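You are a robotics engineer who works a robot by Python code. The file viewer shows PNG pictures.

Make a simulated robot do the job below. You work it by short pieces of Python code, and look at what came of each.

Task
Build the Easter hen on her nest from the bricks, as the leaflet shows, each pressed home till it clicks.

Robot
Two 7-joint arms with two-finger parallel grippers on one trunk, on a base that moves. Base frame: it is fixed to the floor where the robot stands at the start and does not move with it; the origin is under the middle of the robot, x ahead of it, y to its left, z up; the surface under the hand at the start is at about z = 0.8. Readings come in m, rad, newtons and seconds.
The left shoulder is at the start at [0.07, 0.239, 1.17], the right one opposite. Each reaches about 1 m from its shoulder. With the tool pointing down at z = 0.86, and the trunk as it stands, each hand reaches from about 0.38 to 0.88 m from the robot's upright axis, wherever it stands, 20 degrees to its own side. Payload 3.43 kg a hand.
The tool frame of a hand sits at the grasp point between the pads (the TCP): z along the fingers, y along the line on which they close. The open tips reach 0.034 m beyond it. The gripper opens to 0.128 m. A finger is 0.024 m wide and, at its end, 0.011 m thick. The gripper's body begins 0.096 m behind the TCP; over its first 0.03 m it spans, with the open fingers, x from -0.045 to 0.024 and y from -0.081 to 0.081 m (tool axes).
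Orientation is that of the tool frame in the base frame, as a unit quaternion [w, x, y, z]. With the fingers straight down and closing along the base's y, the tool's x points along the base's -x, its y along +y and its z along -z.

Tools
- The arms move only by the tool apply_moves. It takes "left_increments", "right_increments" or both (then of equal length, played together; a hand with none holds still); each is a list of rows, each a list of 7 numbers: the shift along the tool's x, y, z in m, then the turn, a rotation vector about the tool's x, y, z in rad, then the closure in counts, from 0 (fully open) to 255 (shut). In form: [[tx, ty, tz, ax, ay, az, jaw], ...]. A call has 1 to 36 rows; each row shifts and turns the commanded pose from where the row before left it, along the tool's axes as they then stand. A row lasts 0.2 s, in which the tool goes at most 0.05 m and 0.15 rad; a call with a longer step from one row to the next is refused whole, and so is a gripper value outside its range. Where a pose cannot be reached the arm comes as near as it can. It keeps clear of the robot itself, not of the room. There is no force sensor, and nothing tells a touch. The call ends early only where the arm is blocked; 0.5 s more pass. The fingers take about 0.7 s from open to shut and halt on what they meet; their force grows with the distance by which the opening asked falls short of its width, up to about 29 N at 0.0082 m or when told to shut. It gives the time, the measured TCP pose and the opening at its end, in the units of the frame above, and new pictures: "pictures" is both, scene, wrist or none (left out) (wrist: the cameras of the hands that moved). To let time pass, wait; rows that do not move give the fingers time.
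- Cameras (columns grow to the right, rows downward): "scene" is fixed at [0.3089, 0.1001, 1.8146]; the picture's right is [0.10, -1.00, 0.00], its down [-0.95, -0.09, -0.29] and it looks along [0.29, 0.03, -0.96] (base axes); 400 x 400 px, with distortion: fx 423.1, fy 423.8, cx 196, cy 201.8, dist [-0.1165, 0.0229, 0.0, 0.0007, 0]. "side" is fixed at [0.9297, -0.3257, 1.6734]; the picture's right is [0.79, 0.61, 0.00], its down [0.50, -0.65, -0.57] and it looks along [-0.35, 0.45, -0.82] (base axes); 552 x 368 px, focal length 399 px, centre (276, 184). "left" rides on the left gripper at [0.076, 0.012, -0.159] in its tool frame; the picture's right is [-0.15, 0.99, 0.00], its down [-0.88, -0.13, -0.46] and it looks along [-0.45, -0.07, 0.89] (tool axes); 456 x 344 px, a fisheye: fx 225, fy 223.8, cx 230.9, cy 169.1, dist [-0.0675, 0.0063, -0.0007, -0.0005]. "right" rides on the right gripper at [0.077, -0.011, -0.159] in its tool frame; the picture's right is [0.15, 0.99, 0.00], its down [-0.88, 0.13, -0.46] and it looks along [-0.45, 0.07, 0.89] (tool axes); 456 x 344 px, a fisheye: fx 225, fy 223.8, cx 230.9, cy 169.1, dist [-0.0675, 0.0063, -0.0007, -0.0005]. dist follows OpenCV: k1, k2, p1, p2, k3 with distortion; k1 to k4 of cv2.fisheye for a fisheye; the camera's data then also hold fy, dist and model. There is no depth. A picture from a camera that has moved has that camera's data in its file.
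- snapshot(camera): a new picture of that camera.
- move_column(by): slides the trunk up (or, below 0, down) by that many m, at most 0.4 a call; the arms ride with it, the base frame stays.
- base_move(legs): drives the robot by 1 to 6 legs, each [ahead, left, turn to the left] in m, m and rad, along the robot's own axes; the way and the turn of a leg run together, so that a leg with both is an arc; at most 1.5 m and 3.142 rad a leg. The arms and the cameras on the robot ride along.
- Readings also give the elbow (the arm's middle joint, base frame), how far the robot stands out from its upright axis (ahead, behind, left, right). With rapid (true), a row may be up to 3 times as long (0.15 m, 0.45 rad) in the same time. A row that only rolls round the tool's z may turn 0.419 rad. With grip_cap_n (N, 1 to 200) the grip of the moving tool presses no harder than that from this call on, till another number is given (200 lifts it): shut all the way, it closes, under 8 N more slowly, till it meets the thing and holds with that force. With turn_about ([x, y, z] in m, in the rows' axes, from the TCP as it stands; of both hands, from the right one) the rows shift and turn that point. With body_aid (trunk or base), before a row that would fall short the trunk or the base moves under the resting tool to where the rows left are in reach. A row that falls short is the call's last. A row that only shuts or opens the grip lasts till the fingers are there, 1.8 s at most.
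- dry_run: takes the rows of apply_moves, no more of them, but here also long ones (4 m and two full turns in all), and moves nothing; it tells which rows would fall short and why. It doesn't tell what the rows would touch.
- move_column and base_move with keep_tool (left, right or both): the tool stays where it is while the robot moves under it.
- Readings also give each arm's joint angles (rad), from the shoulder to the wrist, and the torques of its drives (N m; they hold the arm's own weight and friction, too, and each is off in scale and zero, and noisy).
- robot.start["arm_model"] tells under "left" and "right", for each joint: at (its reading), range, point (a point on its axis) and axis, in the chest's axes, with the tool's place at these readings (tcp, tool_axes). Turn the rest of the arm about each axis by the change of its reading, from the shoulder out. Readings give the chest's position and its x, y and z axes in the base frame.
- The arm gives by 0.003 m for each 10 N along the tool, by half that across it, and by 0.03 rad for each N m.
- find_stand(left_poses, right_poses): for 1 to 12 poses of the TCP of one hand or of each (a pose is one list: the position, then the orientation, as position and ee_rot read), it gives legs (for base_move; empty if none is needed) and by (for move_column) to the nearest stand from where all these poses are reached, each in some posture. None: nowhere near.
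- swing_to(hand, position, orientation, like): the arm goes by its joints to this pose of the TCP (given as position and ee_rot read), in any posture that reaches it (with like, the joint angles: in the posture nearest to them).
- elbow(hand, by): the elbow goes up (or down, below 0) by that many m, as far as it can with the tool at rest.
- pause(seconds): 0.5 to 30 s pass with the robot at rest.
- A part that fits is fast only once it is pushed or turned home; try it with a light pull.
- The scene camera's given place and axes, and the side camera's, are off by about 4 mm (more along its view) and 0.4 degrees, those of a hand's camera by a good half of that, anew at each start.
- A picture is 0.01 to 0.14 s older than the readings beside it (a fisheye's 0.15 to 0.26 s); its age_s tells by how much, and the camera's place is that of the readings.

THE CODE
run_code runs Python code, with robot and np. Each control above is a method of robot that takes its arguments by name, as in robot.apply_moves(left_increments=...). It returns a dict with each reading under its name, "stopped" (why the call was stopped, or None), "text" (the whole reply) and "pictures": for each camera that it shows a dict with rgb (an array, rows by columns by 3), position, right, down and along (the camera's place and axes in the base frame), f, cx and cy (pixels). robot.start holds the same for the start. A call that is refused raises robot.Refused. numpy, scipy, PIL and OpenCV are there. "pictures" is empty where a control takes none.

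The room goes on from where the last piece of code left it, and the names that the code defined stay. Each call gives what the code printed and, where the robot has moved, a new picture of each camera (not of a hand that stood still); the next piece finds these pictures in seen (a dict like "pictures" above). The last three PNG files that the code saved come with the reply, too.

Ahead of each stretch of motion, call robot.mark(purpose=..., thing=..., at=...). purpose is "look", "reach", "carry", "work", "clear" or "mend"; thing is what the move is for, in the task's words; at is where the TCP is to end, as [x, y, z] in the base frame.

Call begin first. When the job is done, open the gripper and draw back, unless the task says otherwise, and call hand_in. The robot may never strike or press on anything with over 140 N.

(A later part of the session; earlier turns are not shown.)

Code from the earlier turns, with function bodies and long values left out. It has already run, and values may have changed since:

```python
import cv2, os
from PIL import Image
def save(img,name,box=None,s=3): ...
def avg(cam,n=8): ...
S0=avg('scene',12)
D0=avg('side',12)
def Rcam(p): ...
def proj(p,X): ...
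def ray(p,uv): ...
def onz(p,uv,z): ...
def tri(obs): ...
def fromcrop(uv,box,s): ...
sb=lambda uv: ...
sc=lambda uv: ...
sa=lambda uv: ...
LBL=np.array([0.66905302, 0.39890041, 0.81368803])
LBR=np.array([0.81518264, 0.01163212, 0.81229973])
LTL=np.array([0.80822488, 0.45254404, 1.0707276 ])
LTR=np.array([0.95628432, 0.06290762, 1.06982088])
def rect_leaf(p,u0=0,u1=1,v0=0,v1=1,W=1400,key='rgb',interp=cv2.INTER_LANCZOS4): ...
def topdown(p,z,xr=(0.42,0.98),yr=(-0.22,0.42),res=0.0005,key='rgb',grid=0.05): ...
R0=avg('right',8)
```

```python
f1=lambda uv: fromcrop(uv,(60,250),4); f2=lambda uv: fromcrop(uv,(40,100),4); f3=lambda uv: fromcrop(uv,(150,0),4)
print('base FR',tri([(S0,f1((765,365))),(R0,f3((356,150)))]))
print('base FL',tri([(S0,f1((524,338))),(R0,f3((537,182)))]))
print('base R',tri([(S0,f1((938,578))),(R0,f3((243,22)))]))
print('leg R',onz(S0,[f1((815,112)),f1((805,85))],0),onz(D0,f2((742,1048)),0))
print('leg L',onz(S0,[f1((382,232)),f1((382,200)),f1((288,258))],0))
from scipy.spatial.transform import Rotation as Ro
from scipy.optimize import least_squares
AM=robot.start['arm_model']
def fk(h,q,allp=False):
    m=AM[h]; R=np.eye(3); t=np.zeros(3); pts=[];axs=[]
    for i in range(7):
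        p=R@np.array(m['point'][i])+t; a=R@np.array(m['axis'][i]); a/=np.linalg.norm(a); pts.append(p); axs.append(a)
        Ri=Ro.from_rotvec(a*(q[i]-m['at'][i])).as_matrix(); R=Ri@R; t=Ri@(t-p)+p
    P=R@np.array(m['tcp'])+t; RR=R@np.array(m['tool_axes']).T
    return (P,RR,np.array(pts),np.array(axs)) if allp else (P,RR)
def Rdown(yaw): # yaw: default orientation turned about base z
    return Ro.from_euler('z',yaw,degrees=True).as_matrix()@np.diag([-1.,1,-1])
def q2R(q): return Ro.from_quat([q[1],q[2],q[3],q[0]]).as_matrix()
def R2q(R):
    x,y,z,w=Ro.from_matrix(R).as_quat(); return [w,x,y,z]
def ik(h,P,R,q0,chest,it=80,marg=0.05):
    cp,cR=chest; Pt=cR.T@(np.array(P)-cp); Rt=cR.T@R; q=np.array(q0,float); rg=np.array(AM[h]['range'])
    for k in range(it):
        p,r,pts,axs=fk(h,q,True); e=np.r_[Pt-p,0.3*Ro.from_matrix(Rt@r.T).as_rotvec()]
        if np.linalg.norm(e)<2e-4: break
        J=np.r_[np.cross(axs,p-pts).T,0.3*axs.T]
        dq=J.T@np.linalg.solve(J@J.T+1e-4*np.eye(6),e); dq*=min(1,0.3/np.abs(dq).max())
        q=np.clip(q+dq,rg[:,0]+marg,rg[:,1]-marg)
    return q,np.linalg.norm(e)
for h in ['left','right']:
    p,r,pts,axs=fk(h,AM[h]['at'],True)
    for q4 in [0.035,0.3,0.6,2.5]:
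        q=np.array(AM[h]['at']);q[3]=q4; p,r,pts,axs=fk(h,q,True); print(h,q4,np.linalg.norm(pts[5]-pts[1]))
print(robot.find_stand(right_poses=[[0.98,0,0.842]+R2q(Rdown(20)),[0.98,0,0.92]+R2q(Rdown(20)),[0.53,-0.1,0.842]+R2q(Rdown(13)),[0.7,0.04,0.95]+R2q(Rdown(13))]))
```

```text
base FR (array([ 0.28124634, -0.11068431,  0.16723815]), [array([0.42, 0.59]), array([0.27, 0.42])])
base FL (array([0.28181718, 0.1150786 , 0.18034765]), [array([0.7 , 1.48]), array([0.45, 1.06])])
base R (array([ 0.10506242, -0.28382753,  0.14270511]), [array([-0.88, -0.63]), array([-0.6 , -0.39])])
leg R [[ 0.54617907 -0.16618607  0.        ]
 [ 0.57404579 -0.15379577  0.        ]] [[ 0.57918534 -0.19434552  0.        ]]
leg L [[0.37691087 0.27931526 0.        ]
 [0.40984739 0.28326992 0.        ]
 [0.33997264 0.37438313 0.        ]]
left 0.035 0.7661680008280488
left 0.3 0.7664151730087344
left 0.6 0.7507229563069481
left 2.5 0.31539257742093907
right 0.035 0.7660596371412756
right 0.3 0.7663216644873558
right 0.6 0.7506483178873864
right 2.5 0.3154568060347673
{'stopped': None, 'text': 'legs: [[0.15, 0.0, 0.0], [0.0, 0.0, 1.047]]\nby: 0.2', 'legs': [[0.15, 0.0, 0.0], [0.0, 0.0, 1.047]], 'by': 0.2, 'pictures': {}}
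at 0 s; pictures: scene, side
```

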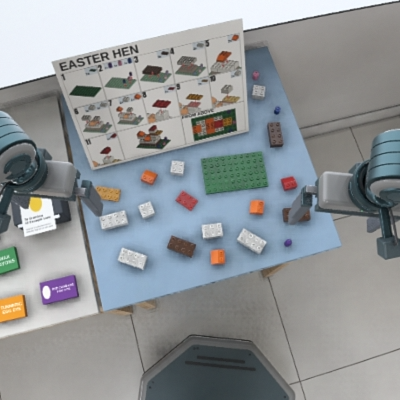

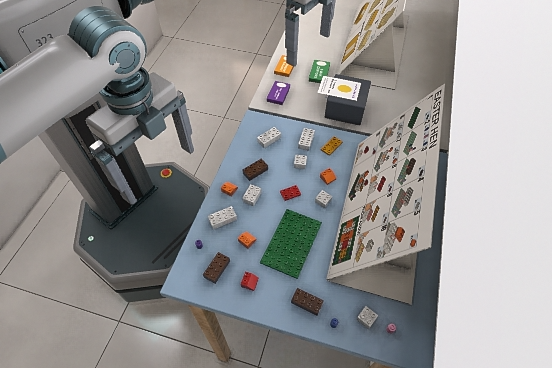

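```python
st=robot.start
def pose(r,h): return np.array(r[h+'_position'],float), q2R(r[h+'_ee_rot'])
def dry(h,wps,r=None):
    p,R=pose(r or st,h); rows=[]
    for P,RR in wps:
        rows.append(list(R.T@(np.array(P)-p))+list(Ro.from_matrix(R.T@RR).as_rotvec())+[100]); p,R=np.array(P),RR
    return robot.dry_run(**{h+'_increments':[[float(a) for a in x] for x in rows]})
def inrob(P,yaw,stand):
    x,y,th,dz=stand; Rz=Ro.from_euler('z',-th,degrees=True).as_matrix()
    return Rz@(np.array(P)-[x,y,dz]), Rdown(yaw-th)
stand=(0.16,-0.03,20,0)
for n,h,P,yaw in [('pink','right',(0.982,0.002),20),('purple','right',(0.528,-0.101),13),('brownB','right',(0.6,-0.121),7),('w24A','right',(0.524,-0.012),-28),('orB','left',(0.478,0.066),96),('w24C','left',(0.454,0.266),-11)]:
    r=dry(h,[inrob((*P,0.95),yaw,stand),inrob((*P,0.845),yaw,stand)])
    print(n,r['text'])
```

```text
pink every row is in reach
purple right hand would fall short: row 1, 2 (row 1: joint 4 at its end (1 is at the shoulder); short by 0.069 m and 0.035 rad; the last pose is in reach with the trunk moved by 0.1 m; with body_aid the robot looks for a place from which the rows are in reach)
brownB every row is in reach
w24A right hand would fall short: row 1, 2 (row 1: joint 4 at its end (1 is at the shoulder); short by 0.006 m and 0.017 rad; another posture of the arm reaches the last pose; with body_aid the robot looks for a place from which the rows are in reach)
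orB left hand would fall short: row 1, 2 (row 1: joint 1, 2 at its end (1 is at the shoulder); short by 0.161 m and 0.471 rad; another posture of the arm reaches the last pose; with body_aid the robot looks for a place from which the rows are in reach)
w24C left hand would fall short: row 2 (row 2: joint 1, 2, 4 at its end (1 is at the shoulder); short by 0.024 m and 0.0 rad; another posture of the arm reaches the last pose; with body_aid the robot looks for a place from which the rows are in reach)
at 0 s; pictures: scene, side
```

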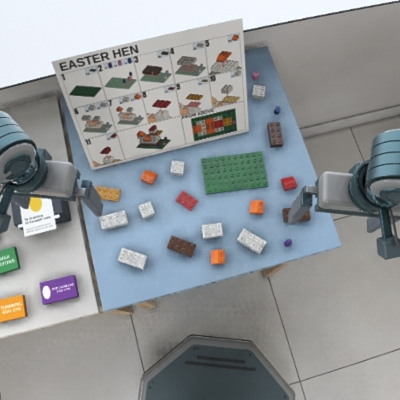

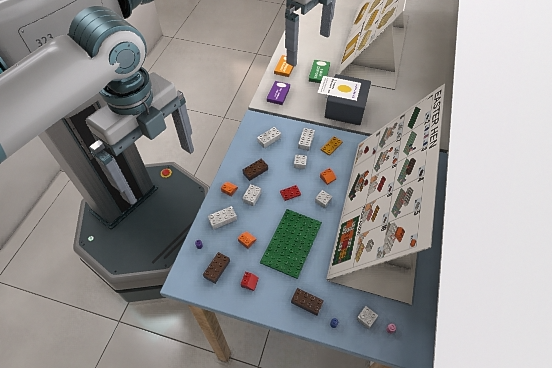

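```python
def Rtool(yaw,lean=0): # lean>0: the wrist leans away from the camera's side
    return Rdown(yaw)@Ro.from_euler('y',lean,degrees=True).as_matrix()
print(Rtool(-114,25)[:,2],Rtool(-114,25)[:,0])
def inrob(P,yaw,lean,stand):
    x,y,th,dz=stand; Rz=Ro.from_euler('z',-th,degrees=True).as_matrix()
    return Rz@(np.array(P)-[x,y,dz]), Rz@Rtool(yaw,lean)
stand=(0.05,-0.075,30,0.03)
tests=[('pink',(0.982,0.002),-114,25),('w22C',(0.932,-0.008),-90,25),('blue',(0.882,-0.061),13,0),('purple',(0.528,-0.101),13,0),('brA',(0.811,-0.055),9,0),('brownB',(0.6,-0.121),7,0),('brC',(0.494,0.153),-16,0),('w24A',(0.524,-0.012),-28,0),('w24B',(0.542,0.3235),21,0),('w24C',(0.454,0.266),-11,0),('orA',(0.608,-0.019),-90,0),('orB',(0.478,0.066),-84,0),('orC',(0.66,0.2525),-18,0),('red',(0.677,-0.096),-163,0),('yel',(0.61,0.335),-92,0),('plate',(0.69,0.05),-167,0),('plate',(0.69,0.05),-77,25)]
for n,P,yaw,lean in tests:
    r=dry('right',[inrob((0.68,0.03,1.02),yaw/2,0,stand),inrob((*P,0.95),yaw,lean,stand),inrob((*P,0.845),yaw,lean,stand)])
    print(n,r['text'])
print('stand corner',onz(D0,sc((1047,937)),0.806))
save(D0['rgb'],'a.png',(0,0,260,230),5)
save(S0['rgb'],'b.png',(270,120,400,270),7)
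save(R0['rgb'],'c.png',(0,0,456,344),3)
```

```text
[ 0.17189433  0.38608099 -0.90630779] [0.36862859 0.82795336 0.42261826]
pink every row is in reach
w22C every row is in reach
blue every row is in reach
purple every row is in reach
brA every row is in reach
brownB every row is in reach
brC every row is in reach
w24A every row is in reach
w24B every row is in reach
w24C every row is in reach
orA every row is in reach
orB every row is in reach
orC every row is in reach
red every row is in reach
yel every row is in reach
plate every row is in reach
plate every row is in reach
stand corner [[0.99336628 0.07846081 0.806     ]]
at 0 s; pictures: scene, side, a.png, b.png, c.png
```

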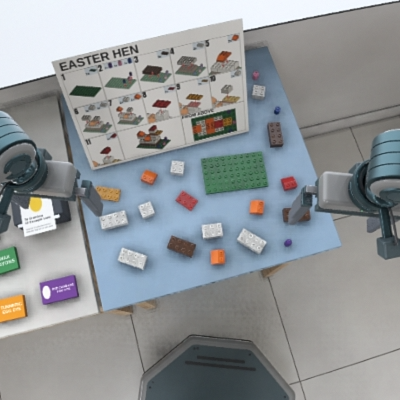

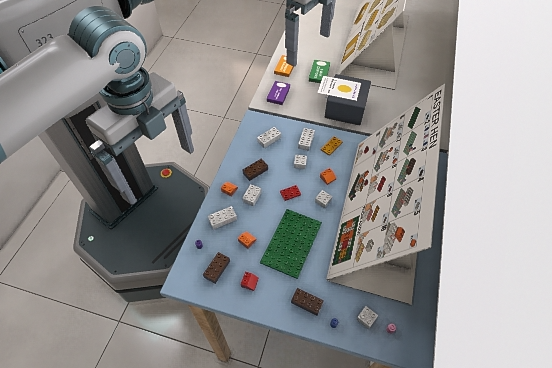

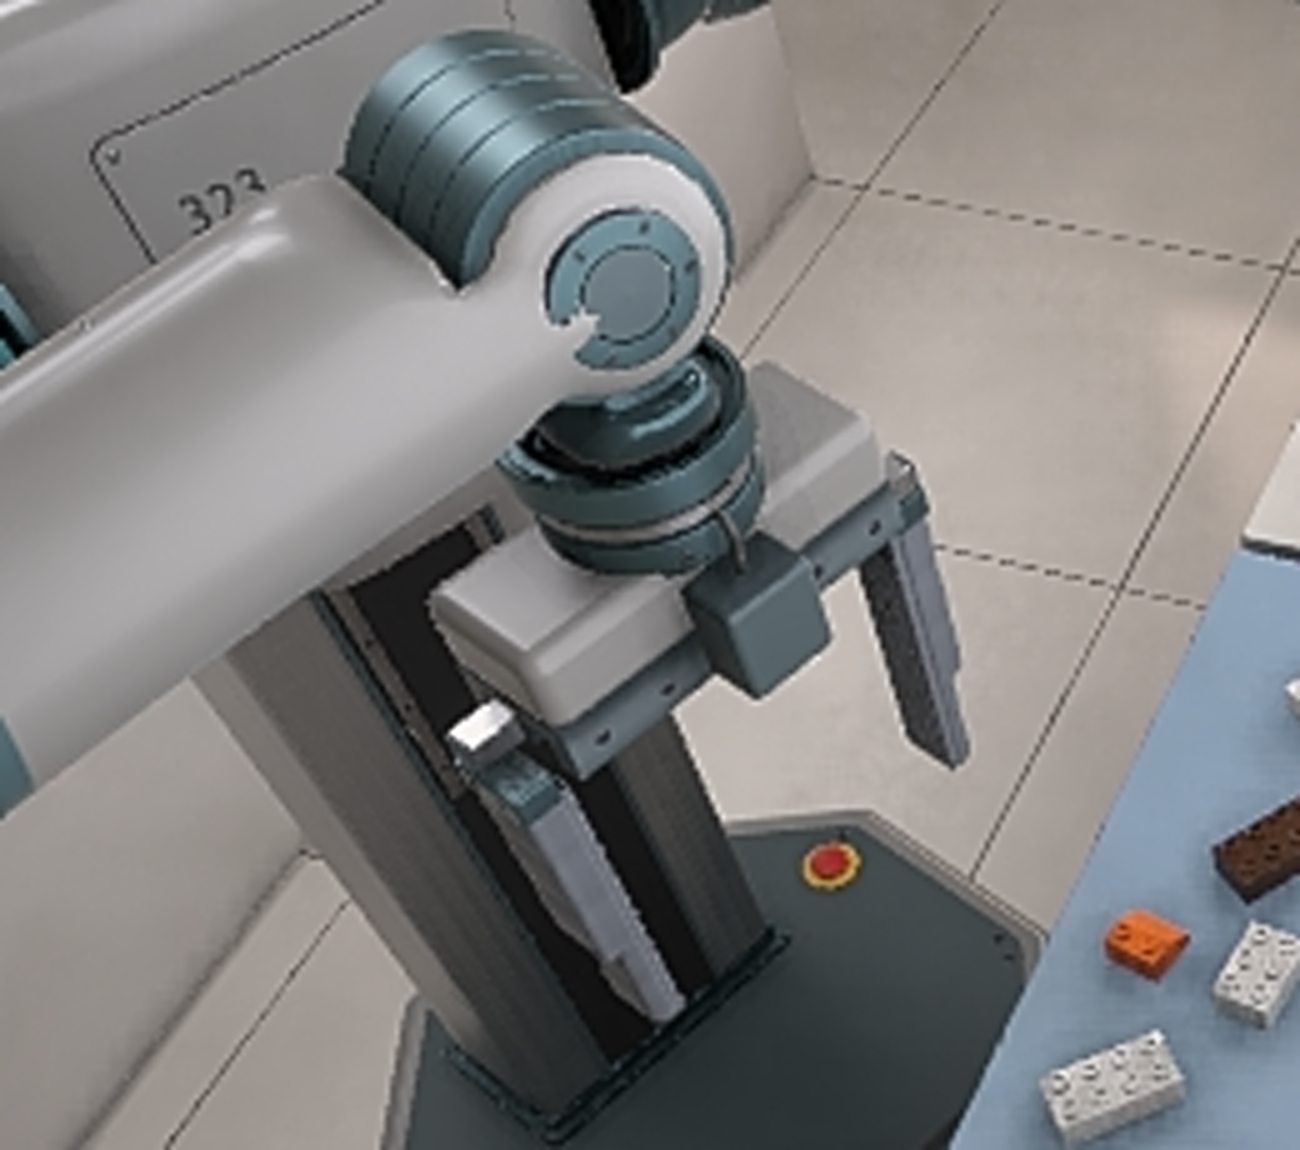

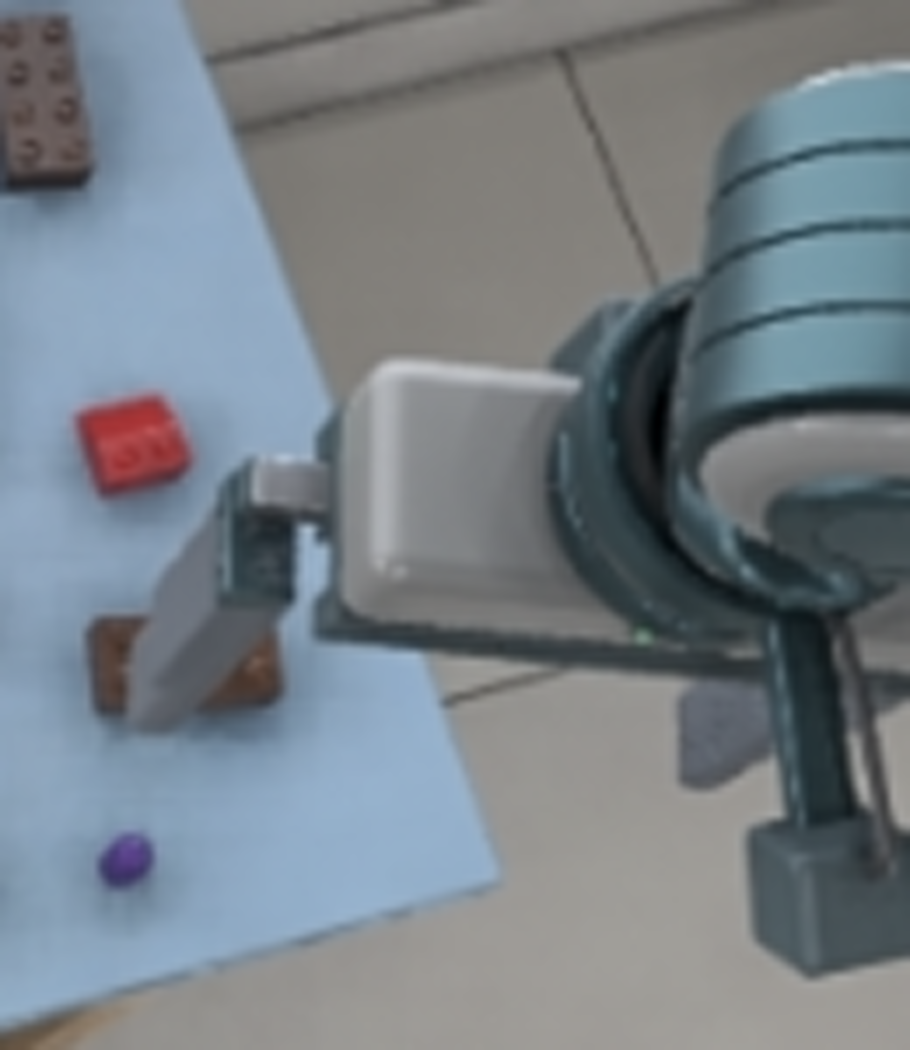

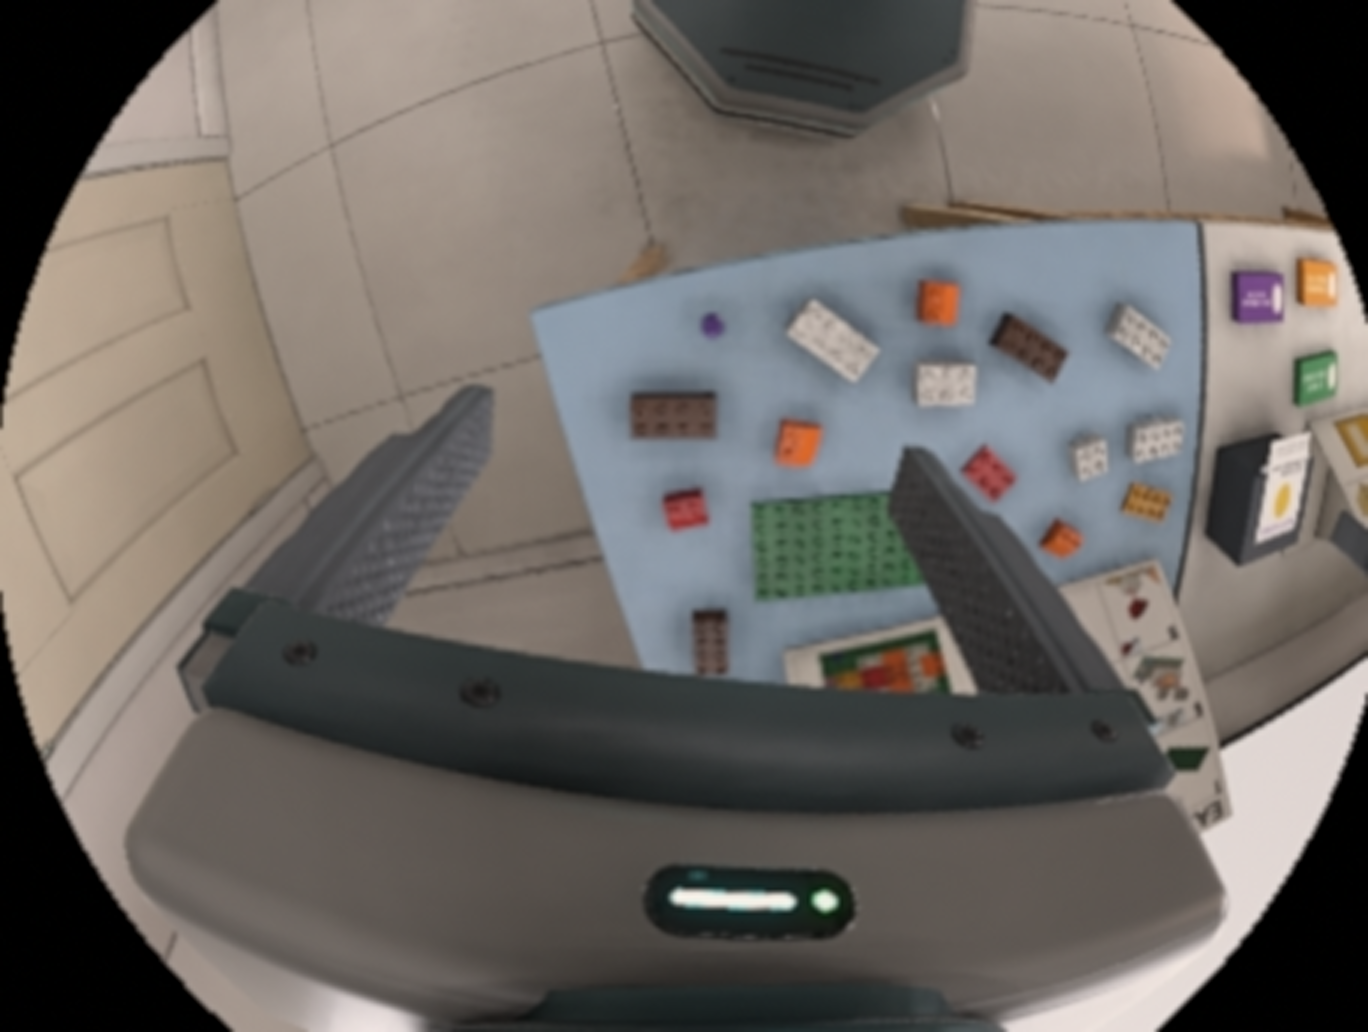

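```python
f4=lambda uv: fromcrop(uv,(0,0),5); f5=lambda uv: fromcrop(uv,(0,0),3)
print('rear',onz(D0,[f4((75,1148)),f4((305,850)),f4((735,275)),f4((815,177))],0))
print('door',onz(R0,[f5((228,160)),f5((305,432)),f5((322,480))],0))
print('front wall',onz(S0,[sb((970,395)),sb((1158,355))],0),onz(S0,[sb((960,357)),sb((1158,315))],0.08))
# finger tips in the tool frame
pR,RR=pose(st,'right')
for n,uv,y in [('Ltip near',(489,388),-.064),('Ltip far',(491,452),-.064),('Rtip near',(907,447),.064),('Rtip far',(890,505),.064)]:
    o=RR.T@(R0['position']-pR); d=RR.T@ray(R0,f5(uv))[0]; print(n,o+d*(y-o[1])/d[1], o+d*(0.034-o[2])/d[2])
print(RR.T@(R0['position']-pR), Rcam(R0)@RR)
```

```text
rear [[-5.99250855e-01 -3.63351909e-01  2.22044605e-16]
 [-7.26394852e-01 -1.74683971e-02  0.00000000e+00]
 [-1.08210870e+00  8.99973893e-01  0.00000000e+00]
 [-1.15452209e+00  1.11128234e+00  0.00000000e+00]]
door [[ 0.3497209  -1.22188225  0.        ]
 [ 1.01962903 -0.96291005  0.        ]
 [ 1.1407696  -0.92337548  0.        ]]
front wall [[ 1.21577652 -0.31680399  0.        ]
 [ 1.29394208 -0.54535742  0.        ]] [[ 1.22240344 -0.28615486  0.08      ]
 [ 1.30249576 -0.51809635  0.08      ]]
Ltip near [ 0.0107359  -0.064       0.03370793] [ 0.01063648 -0.06408181  0.034     ]
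Ltip far [-0.01341013 -0.064       0.03915833] [-0.01107741 -0.06259463  0.034     ]
Rtip near [0.01531973 0.064      0.02012677] [0.01059455 0.06967169 0.034     ]
Rtip far [-0.00453229  0.064       0.02026487] [-0.01071823  0.06961094  0.034     ]
[ 0.07672045 -0.0097     -0.16014688] [[ 1.48099904e-01  9.89000000e-01  1.96199904e-04]
 [-8.80089839e-01  1.32000000e-01 -4.55961090e-01]
 [-4.50980900e-01  6.74000000e-02  8.89999819e-01]]
at 0 s; pictures: none, as the robot has not moved
```

```python
robot.mark(purpose='reach',thing='purple egg (round brick)',at=[0.528,-0.101,0.845])
r=robot.base_move(legs=[[0.029,-0.086,0.5236]])
print(r['text']); st=r
```

```text
t: 2.0
left_position: [0.2978, 0.4891, 1.1038]
left_ee_rot: [-0.001, -0.256, 0.967, -0.001]
left_width: 0.1279
left_joint angles: [-0.431, 2.293, 0.489, 2.009, 2.15, -1.264, 0.681]
left_joint torques: [16.29, 12.36, 7.93, -4.1, 0.04, 0.09, -0.46]
left_elbow: [-0.0311, 0.5095, 1.4265]
right_position: [0.5489, 0.0759, 1.1318]
right_ee_rot: [0.0, -0.257, 0.967, -0.001]
right_width: 0.1281
right_joint angles: [1.92, 0.56, -1.459, 1.936, -1.187, 1.737, -1.717]
right_joint torques: [22.82, 0.18, 8.24, -1.68, 0.16, 0.22, -0.08]
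right_elbow: [0.6367, -0.2445, 1.3024]
trunk travel left (down, up): [-0.65, 0.29]
robot x, y, heading: [0.0499, -0.0727, 0.518]
stands out: [0.554, 0.299, 0.64, 0.508]
chest position: [0.0526, -0.0728, 1.1702]
chest axes: [[0.8689, 0.495, -0.0033], [-0.495, 0.8689, -0.0008], [0.0025, 0.0023, 1.0]]
at 2 s; pictures: scene, right, left, side
```

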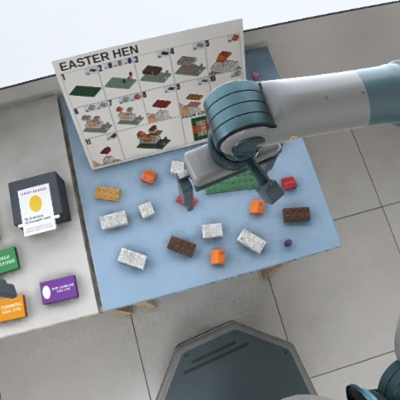

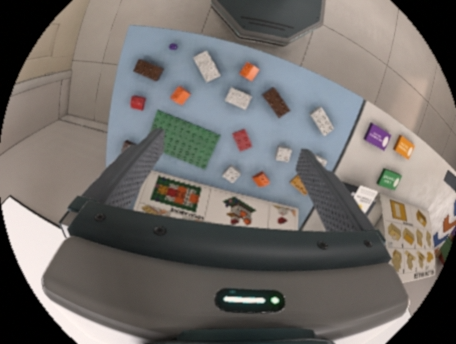

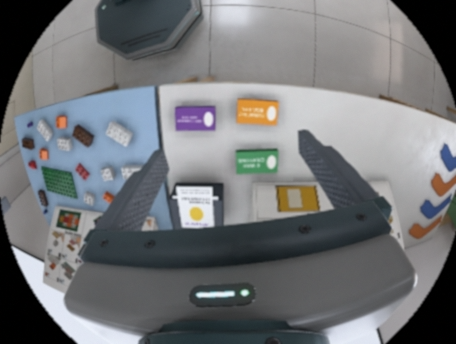

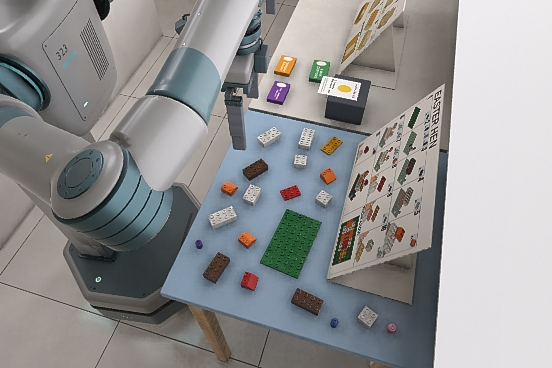

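```python
R1=avg('right',10); S1=avg('scene',6); D1=avg('side',6)
pR,RR=pose(st,'right'); print(RR.T@(R1['position']-pR), Rcam(R1)@RR)
lib=r'''
import numpy as np, cv2
from scipy.ndimage import map_coordinates, gaussian_filter1d
G=dict(p=0.016,H=0.0192,hp=0.0064,gap=0.0002,zt=0.806,sr=0.0048,sh=0.0034,lip=0.0034,rr=0.0078)
def Rz(a):
    c,s=np.cos(a),np.sin(a); return np.array([[c,-s,0],[s,c,0],[0,0,1.]])
def geom(kind,g):
    """verts, faces (lists of vertex ids), stud centres; local x = long axis (slope: down direction)"""
    t,nx,ny=kind; p=g['p']; a=nx*p/2-g['gap']; b=ny*p/2-g['gap']; h=g['hp'] if t=='plate' else g['H']
    if t=='round':
        n=24; an=np.arange(n)*2*np.pi/n; r=g['rr']
        V=np.r_[np.c_[r*np.cos(an),r*np.sin(an),np.zeros(n)],np.c_[r*np.cos(an),r*np.sin(an),np.full(n,h)]]
        F=[list(range(n)),list(range(n,2*n))]+[[i,(i+1)%n,n+(i+1)%n,n+i] for i in range(n)]
        return V,F,np.array([[0,0,h]])
    if t=='slope':
        pr=[(-a,0),(a,0),(a,g['lip']),(0,h),(-a,h)]; S=np.array([[-p/2,-p/2,h],[-p/2,p/2,h]])
    else:
        pr=[(-a,0),(a,0),(a,h),(-a,h)]; S=np.array([[(i-(nx-1)/2)*p,(j-(ny-1)/2)*p,h] for i in range(nx) for j in range(ny)])
    n=len(pr); V=np.array([[x,-b,z] for x,z in pr]+[[x,b,z] for x,z in pr])
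    F=[list(range(n)),list(range(n,2*n))]+[[i,(i+1)%n,n+(i+1)%n,n+i] for i in range(n)]
    return V,F,S
def planes(V,F):
    c=V.mean(0); N=[];D=[]
    for f in F:
        n=np.cross(V[f[1]]-V[f[0]],V[f[2]]-V[f[0]]); n/=np.linalg.norm(n)
        if n@(V[f[0]]-c)<0: n=-n
        N.append(n); D.append(n@V[f[0]])
    return np.array(N),np.array(D)
def boxplanes(c,R,hs):
    N=np.r_[R.T,-R.T]; return N,N@c+np.r_[hs,hs]
def hit(o,X,N,D,grow=0.,eps=0.0008):
    """is the segment o->X (short of X by eps) cut by the convex body"""
    d=X-o; L=np.linalg.norm(d,axis=1); d=d/L[:,None]
    den=d@N.T; num=(D+grow-N@o)[None,:]
    with np.errstate(divide='ignore',invalid='ignore'): t=num/den
    t0=np.where(den<0,t,-np.inf).max(1); t1=np.where(den>0,t,np.inf).min(1)
    return (t0<t1)&(t0<L-eps)&(t1>0)
def hitstuds(o,X,S,g,grow):
    d=X-o; out=np.zeros(len(X),bool)
    for fz in (0.35,0.7,1.0):
        z=S[:,2]+g['sh']*fz; t=(z[None,:]-o[2])/d[:,2:3]
        px=o[0]+d[:,0:1]*t-S[None,:,0]; py=o[1]+d[:,1:2]*t-S[None,:,1]
        out|=((np.hypot(px,py)<g['sr']+grow)&(t<1)).any(1)
    return out
def edges_of(F):
    E={}
    for k,f in enumerate(F):
        for i in range(len(f)):
            e=tuple(sorted((f[i],f[(i+1)%len(f)]))); E.setdefault(e,[]).append(k)
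    return E
'''
open('lib.py','w').write(lib); exec(lib)
D=np.pi/180
parts={
'plate':dict(kind=('plate',10,6),x=0.698,y=0.040,yaw=-76.9*D),
'brA':dict(kind=('brick',4,2),x=0.811,y=-0.057,yaw=8.8*D),'brB':dict(kind=('brick',4,2),x=0.599,y=-0.119,yaw=-83*D),'brC':dict(kind=('brick',4,2),x=0.494,y=0.152,yaw=-106*D),
'w24A':dict(kind=('brick',4,2),x=0.524,y=-0.013,yaw=-118*D),'w24B':dict(kind=('brick',4,2),x=0.542,y=0.323,yaw=-69*D),'w24C':dict(kind=('brick',4,2),x=0.454,y=0.265,yaw=-101*D),
'w23':dict(kind=('brick',3,2),x=0.54,y=0.083,yaw=-80*D),
'w22A':dict(kind=('brick',2,2),x=0.692,y=0.184,yaw=0.),'w22B':dict(kind=('brick',2,2),x=0.574,y=0.247,yaw=30*D),'w22C':dict(kind=('brick',2,2),x=0.932,y=-0.009,yaw=0.),
'orA':dict(kind=('slope',2,2),x=0.610,y=-0.021,yaw=90*D),'orB':dict(kind=('slope',2,2),x=0.479,y=0.064,yaw=96*D),'orC':dict(kind=('slope',2,2),x=0.662,y=0.251,yaw=-18*D),
'red':dict(kind=('slope',2,2),x=0.681,y=-0.098,yaw=17*D),
'redp':dict(kind=('plate',3,2),x=0.612,y=0.151,yaw=-122*D),'yel':dict(kind=('plate',4,2),x=0.611,y=0.348,yaw=-92*D),
'purple':dict(kind=('round',1,1),x=0.528,y=-0.101,yaw=0.),'blue':dict(kind=('round',1,1),x=0.882,y=-0.061,yaw=0.),'pink':dict(kind=('round',1,1),x=0.982,y=0.002,yaw=0.)}
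def corr(p,c):
    """camera with a mount correction c = (shift in camera axes, rotvec in camera axes)"""
    q=dict(p); R=Rcam(p); q['position']=p['position']+R.T@c[:3]; R2=Ro.from_rotvec(c[3:]).as_matrix().T@R
    q['right'],q['down'],q['along']=R2; return q
def partT(pt,g): 
    if 'T' in pt: return pt['T']
    return np.array([pt['x'],pt['y'],g['zt']+pt.get('dz',0)]),Rz(pt['yaw'])
def overlay(p,plist,box=None,s=4,g=None,studs=True,col=(255,0,255),img=None):
    g=g or G; im=p['rgb'] if img is None else img
    if box is None: box=(0,0,im.shape[1],im.shape[0])
    x0,y0,x1,y1=box; im=cv2.resize(im[y0:y1,x0:x1],None,fx=s,fy=s,interpolation=cv2.INTER_CUBIC)
    def line(X,c):
        q=(proj(p,X)-[x0,y0]+.5)*s-.5
        cv2.polylines(im,[np.round(q*16).astype(np.int32)],False,c,1,cv2.LINE_AA,4)
    for pt in plist:
        V,F,S=geom(pt['kind'],g); t,R=partT(pt,g); V=V@R.T+t; N,Dd=planes(V,F); fr=N@p['position']-Dd>0
        for (a,b),fs in edges_of(F).items():
            k=fr[fs].sum()
            if k==0 or (pt['kind'][0]=='round' and k==2 and min(fs)>1): continue
            line(np.linspace(V[a],V[b],8),col)
        if studs:
            an=np.linspace(0,2*np.pi,17)
            for c in S: line((c+np.c_[g['sr']*np.cos(an),g['sr']*np.sin(an),np.full(17,g['sh'])])@R.T+t,(255,255,0))
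    return im
Image.fromarray(overlay(R1,parts.values(),(110,20,350,230),5,studs=False)).save('a.png')
Image.fromarray(overlay(D0,parts.values(),(180,110,420,340),5,studs=False)).save('b.png')
```

```text
[ 0.07726094 -0.01157909 -0.16003828] [[ 1.44777072e-01  9.89431407e-01 -8.37054195e-04]
 [-8.81070879e-01  1.28671750e-01 -4.55001832e-01]
 [-4.50207396e-01  6.65912526e-02  8.90441995e-01]]
at 2 s; pictures: a.png, b.png
```

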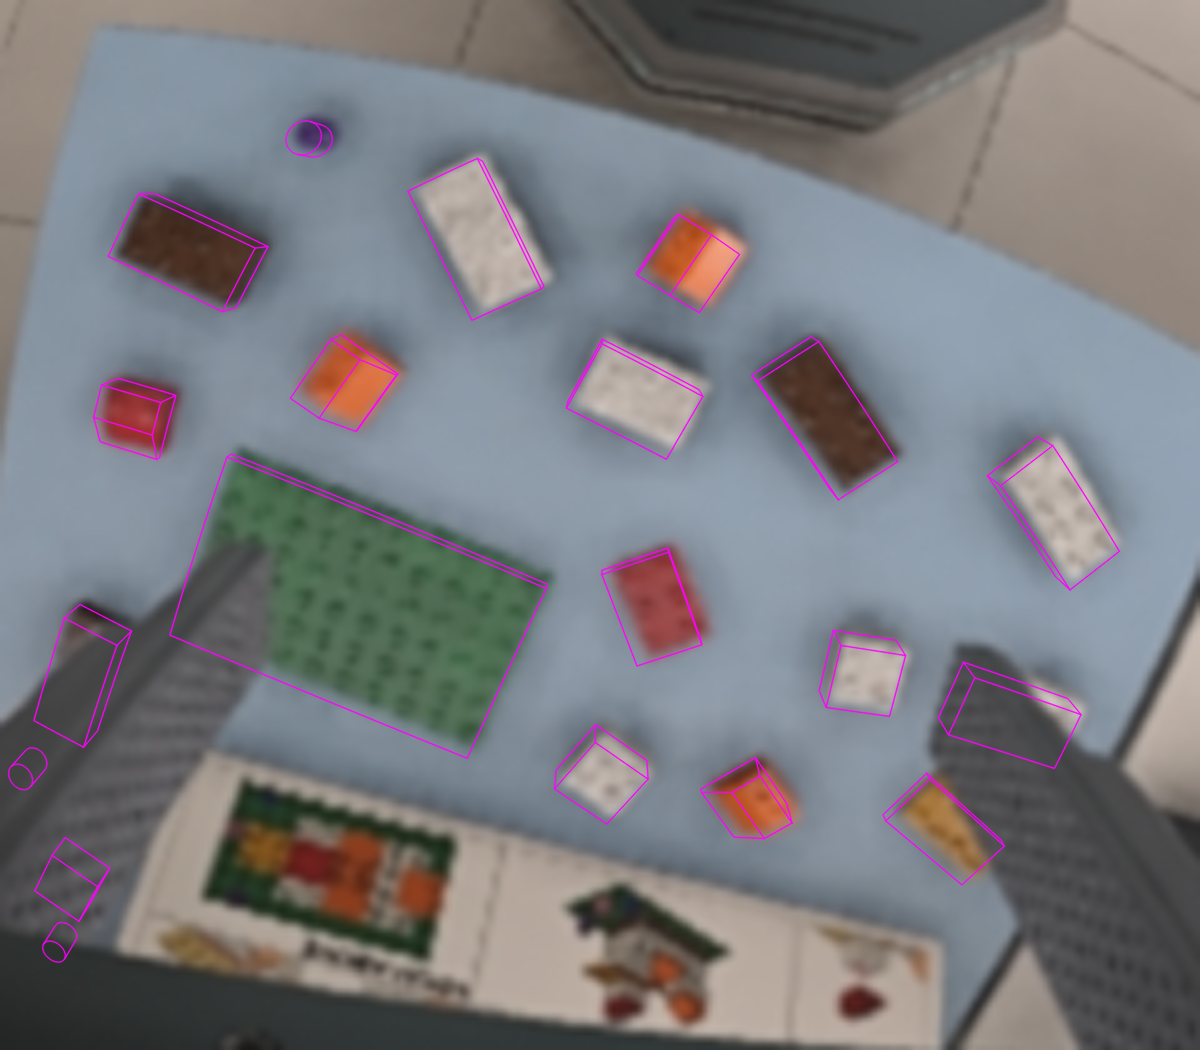

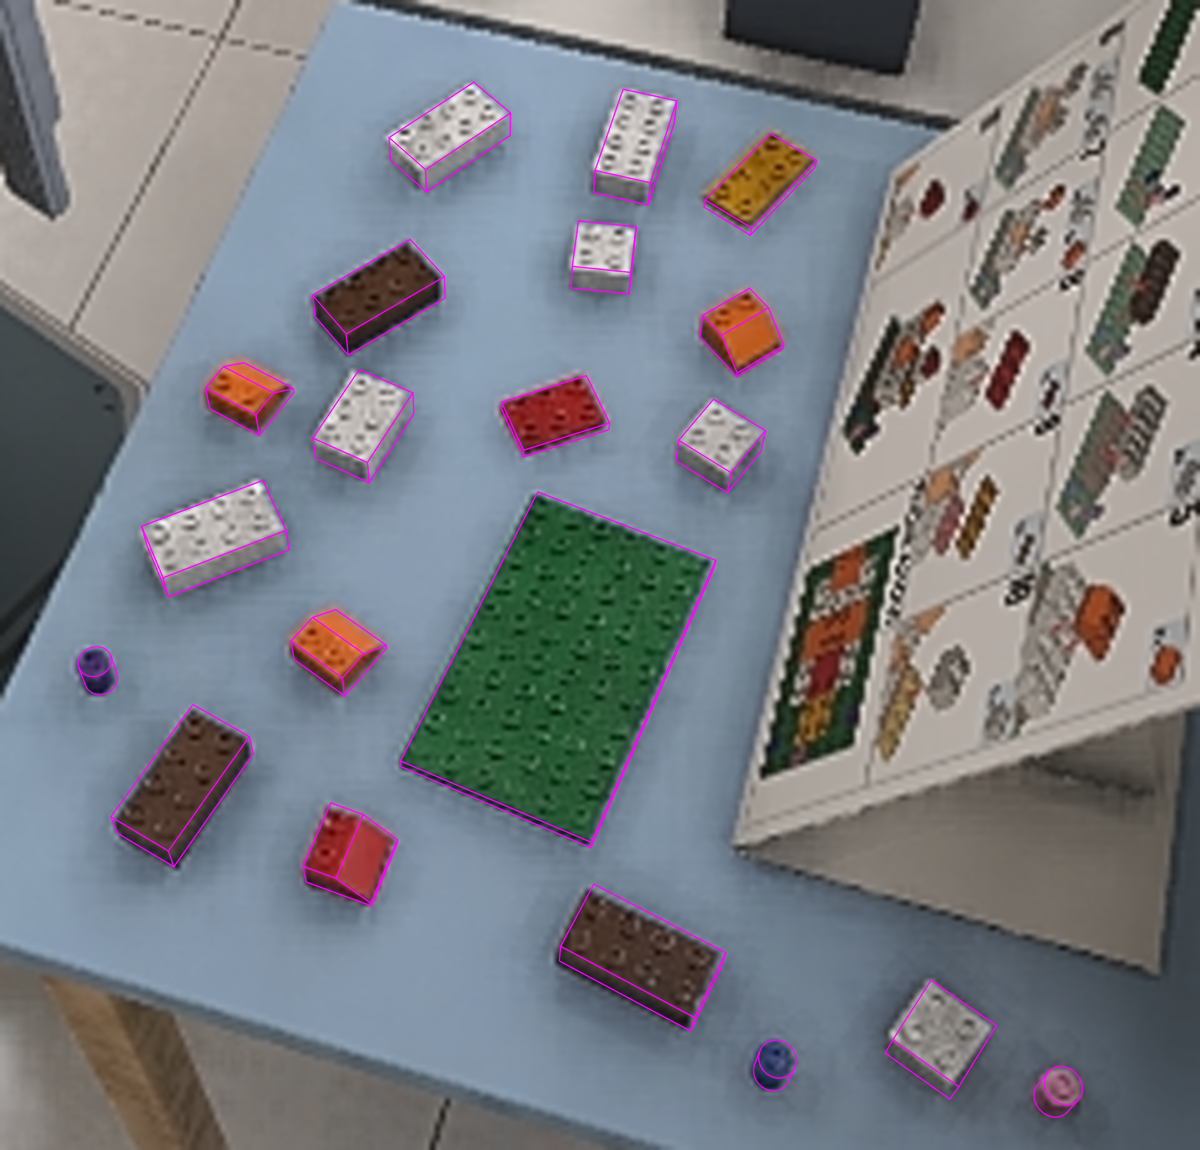

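```python
CAMP=np.array([0.077,-0.011,-0.159])
CAMR=(Rcam(R0)@pose(robot.start,'right')[1]+Rcam(R1)@pose(st,'right')[1])/2
u_,_,v_=np.linalg.svd(CAMR); CAMR=u_@v_   # rows: right, down, along in tool axes
def toolfromcam(p):
    R=Rcam(p).T@CAMR; u,_,v=np.linalg.svd(R); R=u@v
    return p['position']-R@CAMP,R
def samples(pt,g,o,step):
    """local points, local tangents, silhouette flag, edge id"""
    V,F,S=geom(pt['kind'],g); t,R=partT(pt,g); ol=R.T@(o-t); N,Dd=planes(V,F); dist=N@ol-Dd; fr=dist>0
    out=[]
    for (a,b),fs in edges_of(F).items():
        k=fr[fs].sum()
        if k==0: continue
        rd=pt['kind'][0]=='round'
        if rd and k==2: continue
        L=np.linalg.norm(V[b]-V[a])
        if rd and L<0.005: ts=[0.5]
        else:
            m=0.002 if L>0.012 else L/2
            n=max(1,int((L-2*m)/step)+1); ts=np.linspace(m/L,1-m/L,n) if n>1 else [0.5]
        for s in ts: out.append((a,b,s,k==1))
    return out
def measure(view,names,P,g,cam,rng=2.5,occ=None,silonly=True):
    p=cam; o=p['position']; img=view['f32']; res=[]
    bodies=[]
    for n,pt in P.items():
        if n not in view['present']: continue
        V,F,S=geom(pt['kind'],g); t,R=partT(pt,g); bodies.append((n,planes(V@R.T+t,F),S@R.T+t))
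    extra=[]
    if view.get('hand'):
        tp,tR=view['tool']; w=view['w']/2
        for sg in (-1,1):
            extra.append(boxplanes(tp+tR@[0,sg*(w+0.0055),-0.035],tR,np.array([0.012,0.0055,0.069])))
            extra.append(boxplanes(tp+tR@[0,sg*(w+0.009),-0.06],tR,np.array([0.012,0.009,0.06])))
        extra.append(boxplanes(tp+tR@[0,0,-0.126],tR,np.array([0.026,0.085,0.031])))
    for n in names:
        pt=P[n]; V,F,S=geom(pt['kind'],g); t,R=partT(pt,g)
        mmpx=np.linalg.norm(t-o)/p['f']
        sm=samples(pt,g,o,max(0.002,1.5*mmpx))
        if silonly: sm=[s for s in sm if s[3]]
        if not sm: continue
        a=np.array([s[0] for s in sm]);b=np.array([s[1] for s in sm]);s=np.array([s[2] for s in sm])
        W=V@R.T+t; X=W[a]+(W[b]-W[a])*s[:,None]; T=W[b]-W[a]; T/=np.linalg.norm(T,axis=1,keepdims=True)
        ok=np.ones(len(X),bool)
        for m,(N,Dd),SS in bodies:
            if m!=n: ok&=~hit(o,X,N,Dd,grow=0.0)
            if m!=n and partT(P[m],g)[0][2]>t[2]-0.003 and n=='plate': ok&=~hit(o,X,N,Dd,grow=0.002)
            if m==n: ok&=~hitstuds(o,X,SS,g,0.0005)
        for N,Dd in extra: ok&=~hit(o,X,N,Dd,grow=view.get('grow',0.0025),eps=0)
        q=proj(p,X); tq=proj(p,X+T*1e-3)-q; tl=np.linalg.norm(tq,axis=1); ok&=tl>0.25e-3/mmpx
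        tq/=tl[:,None]; nq=np.c_[-tq[:,1],tq[:,0]]
        c=proj(p,W.mean(0))[0]; sg=np.sign(((q-c)*nq).sum(1)); nq*=sg[:,None]
        ok&=(q[:,0]>5)&(q[:,1]>5)&(q[:,0]<img.shape[1]-6)&(q[:,1]<img.shape[0]-6)
        if view.get('hand'): ok&=np.hypot(q[:,0]-p['cx'],q[:,1]-p['cy'])<215
        ds=np.arange(-rng-2,rng+2.01,0.2); tt=np.array([-0.7,0,0.7])
        for i in np.where(ok)[0]:
            pts=q[i]+ds[:,None,None]*nq[i]+tt[None,:,None]*tq[i]
            pr=np.stack([map_coordinates(view['spl'][k],[pts[...,1],pts[...,0]],order=3,prefilter=False,mode='nearest').mean(1) for k in range(3)],1)
            gr=gaussian_filter1d(pr,2.0,axis=0,order=1)/0.2; mag=np.linalg.norm(gr,axis=1)
            sc_=mag*np.exp(-0.5*(ds/(rng*1.2))**2); sc_[np.abs(ds)>rng]=0
            pk=np.r_[False,(mag[1:-1]>mag[:-2])&(mag[1:-1]>=mag[2:]),False]; sc_[~pk]=0
            j=sc_.argmax()
            if sc_[j]<=0 or mag[j]<5: continue
            d=ds[j]+0.2*0.5*(mag[j-1]-mag[j+1])/(mag[j-1]-2*mag[j]+mag[j+1])
            res.append((n,a[i],b[i],s[i],*(q[i]+d*nq[i]),*nq[i],min(1,mag[j]/15)))
    return res
from scipy.ndimage import spline_filter
def mkview(p,camname,present,w=None,name=''):
    v=dict(p); v['cam']=camname; v['present']=set(present); v['name']=name
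    v['spl']=[spline_filter(p['f32'][...,k],3) for k in range(3)]
    if camname=='right': v['hand']=True; v['tool']=toolfromcam(p); v['w']=w
    return v
CC={'scene':np.zeros(6),'side':np.zeros(6),'right':np.zeros(6)}
def bundle(views,names,P,gkeys=('zt',),cams=('scene','side','right'),rngs=(3.5,2.5,2,1.5),perview=0.0004,verbose=True,bias=True):
    global G
    gsd=dict(zt=0.01,p=0.001,H=0.002,hp=0.002,gap=0.001,lip=0.002,rr=0.002)
    PV=[v.get('pv',np.zeros(6)) for v in views]
    for rng in rngs:
        M=[]
        for v,pv in zip(views,PV):
            m=measure(v,[n for n in names if n in v['present'] and n not in v.get('skip',())],P,G,corr(v,CC[v['cam']]+pv),rng); d={}
            for x in m: d.setdefault(x[0],[]).append(x[1:])
            M.append({k:np.array(x) for k,x in d.items()})
        x0=np.r_[[G[k] for k in gkeys],np.ravel([CC[c] for c in cams]),np.ravel([[P[n]['x'],P[n]['y'],P[n]['yaw']] for n in names]),np.ravel(PV),np.zeros(3)]
        def unpack(x):
            g=dict(G); i=0
            for k in gkeys: g[k]=x[i]; i+=1
            cc=dict(CC)
            for c in cams: cc[c]=x[i:i+6]; i+=6
            PP={}
            for n in names: PP[n]=dict(P[n],x=x[i],y=x[i+1],yaw=x[i+2]); i+=3
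            pv=[x[i+6*k:i+6*k+6] for k in range(len(views))]; i+=6*len(views)
            return g,cc,PP,pv,dict(zip(('scene','side','right'),x[i:]))
        def fun(x,detail=False):
            g,cc,PP,pv,bs=unpack(x); out=[];det=[]
            Ws={}
            for n in names:
                V=geom(PP[n]['kind'],g)[0]; t,R=partT(PP[n],g); Ws[n]=V@R.T+t
            for v,m,e in zip(views,M,pv):
                if not m: det.append(0); continue
                p=corr(v,cc[v['cam']]+e); X=[];A=np.concatenate(list(m.values()))
                for n,a in m.items():
                    W=Ws[n]; X.append(W[a[:,0].astype(int)]*(1-a[:,2:3])+W[a[:,1].astype(int)]*a[:,2:3])
                r=((proj(p,np.concatenate(X))-A[:,3:5])*A[:,5:7]).sum(1)+bs[v['cam']]
                det.append((len(r),round(float(np.median(np.abs(r))),2))); r=r*A[:,7]/0.3
                out.append(np.sign(r)*np.sqrt(np.log1p(r*r))*0.5)
            if detail: return det
            for k in gkeys: out.append([(g[k]-G0[k])/gsd[k]])
            for c in cams: out.append(cc[c]/(np.array([.004,.004,.006,.007,.007,.007])*(0.6 if c=='right' else 1)))
            for v,e in zip(views,pv): out.append(e/(np.array([1,1,1,2,2,2.])*perview if v.get('hand') else 1e-6))
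            out.append([(PP[n]['yaw']-P[n]['yaw'])/0.3 for n in names]); out.append([(PP[n][k]-P[n][k])/0.05 for n in names for k in 'xy'])
            out.append(np.array(list(bs.values()))/(0.3 if bias else 1e-4))
            return np.concatenate(out)
        s=least_squares(fun,x0,x_scale='jac',max_nfev=12)
        g,cc,PP,PV,bs=unpack(s.x); G.update(g); CC.update(cc)
        for n in names: P[n].update(PP[n])
    for v,e in zip(views,PV): v['pv']=e
    if verbose:
        sd=np.sqrt(np.diag(np.linalg.pinv(s.jac.T@s.jac)))
        print('fit',fun(s.x,True),'bias',bs); print({k:(round(G[k]*1000,2),round(sd[i]*1000,2)) for i,k in enumerate(gkeys)})
        for i,c in enumerate(cams): print(c,np.round(CC[c]*1000,2),'+-',np.round(sd[len(gkeys)+6*i:][:6]*1000,2))
        for v,e in zip(views,PV):
            if v.get('hand'): print(' pv',v['name'],np.round(e*1000,2))
    return M
G0=dict(G)
allp=list(parts)
vS0=mkview(S0,'scene',allp);vS0['skip']={'brB','yel'}; vD0=mkview(D0,'side',allp); vR0=mkview(R0,'right',allp,0.128,'start'); vR1=mkview(R1,'right',allp,0.128,'stand')
vR0['grow']=vR1['grow']=0.005
import time; t0=time.time()
M=bundle([vS0,vD0,vR0,vR1],allp,parts,gkeys=('zt','p','H','hp','rr'))
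print(time.time()-t0)
for n,p in parts.items(): print(n,round(p['x'],4),round(p['y'],4),round(p['yaw']/D,1))
Image.fromarray(overlay(corr(vR1,CC['right']+vR1['pv']),parts.values(),(110,20,350,230),5,studs=False)).save('a.png')
```

```text
fit [(826, 0.15), (968, 0.12), (624, 0.2), (711, 0.16)] bias {'scene': np.float64(-0.0684462065099511), 'side': np.float64(-0.11413672707062053), 'right': np.float64(-0.09727036879350515)}
{'zt': (np.float64(802.31), np.float64(3.83)), 'p': (np.float64(15.98), np.float64(0.08)), 'H': (np.float64(19.58), np.float64(0.41)), 'hp': (np.float64(5.9), np.float64(0.46)), 'rr': (np.float64(7.73), np.float64(0.17))}
scene [-0.84  1.48  2.62 -2.78  2.17 -5.47] +- [2.81 2.57 3.07 2.36 2.81 2.72]
side [-1.86 -1.53  0.21 -2.18  1.73 -3.38] +- [2.86 2.74 3.68 1.78 2.4  2.74]
right [-2.23  0.8  -0.31 -0.11 -0.06  0.29] +- [1.45 1.68 2.51 2.3  2.11 2.51]
 pv start [-0.01 -0.03 -0.1  -0.01  0.04  0.48]
 pv stand [-0.05  0.05  0.1   0.01 -0.04 -0.47]
16.12696385383606
plate 0.6959 0.04 -76.5
brA 0.8095 -0.0578 10.9
brB 0.6 -0.1199 -80.8
brC 0.4925 0.1516 -104.7
w24A 0.5224 -0.0137 -115.7
w24B 0.539 0.3236 -68.7
w24C 0.451 0.2641 -102.3
w23 0.538 0.0825 -76.5
w22A 0.6904 0.1847 1.8
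w22B 0.5729 0.2469 28.9
w22C 0.9308 -0.008 -3.1
orA 0.6086 -0.0214 88.1
orB 0.4767 0.0642 96.9
orC 0.6607 0.2525 -16.9
red 0.681 -0.0986 19.8
redp 0.6097 0.1519 -119.2
yel 0.6076 0.3517 -93.5
purple 0.5268 -0.1022 2.7
blue 0.8813 -0.0604 -9.3
pink 0.9822 0.003 3.6
at 2 s; pictures: a.png
```

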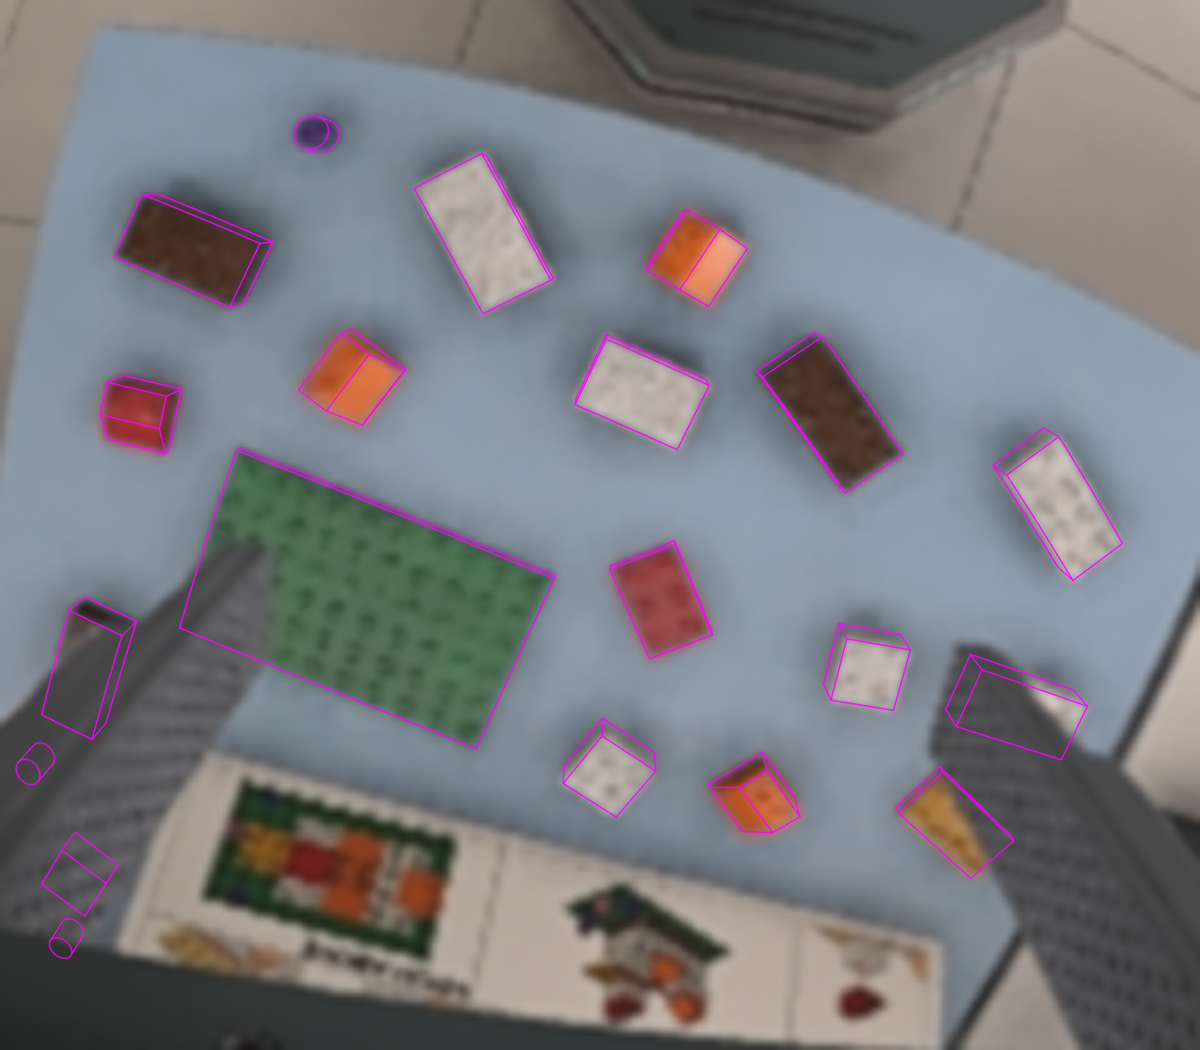

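```python
from scipy.spatial.transform import Slerp
def jaw(w): return float(np.clip(255*(1-w/0.128),0,255))
S=dict(cmd=toolfromcam(R1),jaw=0.0,log=[])
def plan(wps,w=None,vmax=0.045,amax=0.14,blend=0.03,ease=True,start=None,wspan=(0,0.8)):
    """smooth path through waypoints (P,R); returns rows and the end pose"""
    p0,R0_=start or S['cmd']; Ps=[np.array(p0)]+[np.array(x[0],float) for x in wps]; Rs=[R0_]+[x[1] for x in wps]
    dl=[max(np.linalg.norm(Ps[i+1]-Ps[i])/vmax,Ro.from_matrix(Rs[i].T@Rs[i+1]).magnitude()/amax,1e-6) for i in range(len(wps))]
    T=np.r_[0,np.cumsum(dl)]; sl=Slerp(T,Ro.from_matrix(np.array(Rs)))
    def raw(t): t=np.clip(t,0,T[-1]); return np.stack([np.interp(t,T,np.array(Ps)[:,k]) for k in range(3)],-1)
    def pos(t):
        hw=min(blend/vmax,t,T[-1]-t); return raw(t+np.linspace(-hw,hw,11)).mean(0)
    if ease and T[-1]>1.5:
        n=int(np.ceil(T[-1]+1.0)); wt=np.ones(n); wt[0]=0.6; wt[-1]=0.4
    else: n=max(1,int(np.ceil(T[-1]-1e-9))); wt=np.ones(n)
    ts=np.minimum(np.cumsum(wt)/wt.sum()*T[-1],T[-1]); rows=[]; p,R=p0,R0_; j0=S['jaw']; j1=j0 if w is None else jaw(w); poses=[]
    for k,t in enumerate(ts):
        P=pos(t); RR=sl(t).as_matrix(); f=np.clip(((k+1)/n-wspan[0])/(wspan[1]-wspan[0]),0,1)
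        rows.append([float(a) for a in [*(R.T@(P-p)),*Ro.from_matrix(R.T@RR).as_rotvec(),j0+(j1-j0)*f]]); p,R=P,RR; poses.append((P,RR))
    return rows,(p,R),j1,poses
def ypr(R):
    z=R[:,2]; y=R[:,1]; return np.round([np.degrees(np.arctan2(-y[0],y[1])),np.degrees(np.arcsin(R[2,0])),np.degrees(np.arcsin(R[2,1]))],2)
def report(r,cam=None):
    p,R=pose(r,'right'); c,cR=S['cmd']
    s='t %.1f cmd %s | read-cmd %s rot %s w %.4f'%(r['t'],np.round(c,4),np.round((p-c)*1000,1),np.round(Ro.from_matrix(R@cR.T).as_rotvec()*1000,1),r['right_width'])
    if cam is not None:
        p2,R2=toolfromcam(cam); s+=' | cam-cmd %s rot %s'%(np.round((p2-c)*1000,2),np.round(Ro.from_matrix(R2@cR.T).as_rotvec()*1000,1))
    print(s, r['stopped'] or '')
def run(rows,end,j1,**kw):
    global st
    r=robot.apply_moves(right_increments=rows,pictures='wrist',**kw); st=r; S['cmd']=end; S['jaw']=j1
    cam=r['pictures'].get('right'); report(r,cam); S['log'].append((end,pose(r,'right'),toolfromcam(cam),r['right_joint torques'],r['right_joint angles'],r['right_width']))
    if r['stopped']: print(r['text'])
    return r
def go(wps,w=None,check=True,**kw):
    rk={k:kw.pop(k) for k in ('grip_cap_n',) if k in kw}
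    rows,end,j1,_=plan(wps,w,**kw)
    if check:
        d=robot.dry_run(right_increments=rows)['text']
        if 'every row is in reach' not in d: raise RuntimeError(d)
    return run(rows,end,j1,**rk)
TIP=0.034
pp=parts['purple']
rows,end,j1,_=plan([((pp['x'],pp['y'],0.93),Rtool(13.5)),((pp['x'],pp['y'],0.882),Rtool(13.5))],0.045)
print(len(rows),robot.dry_run(right_increments=rows)['text'])
```

```text
9 every row is in reach
at 2 s; pictures: scene, side
```

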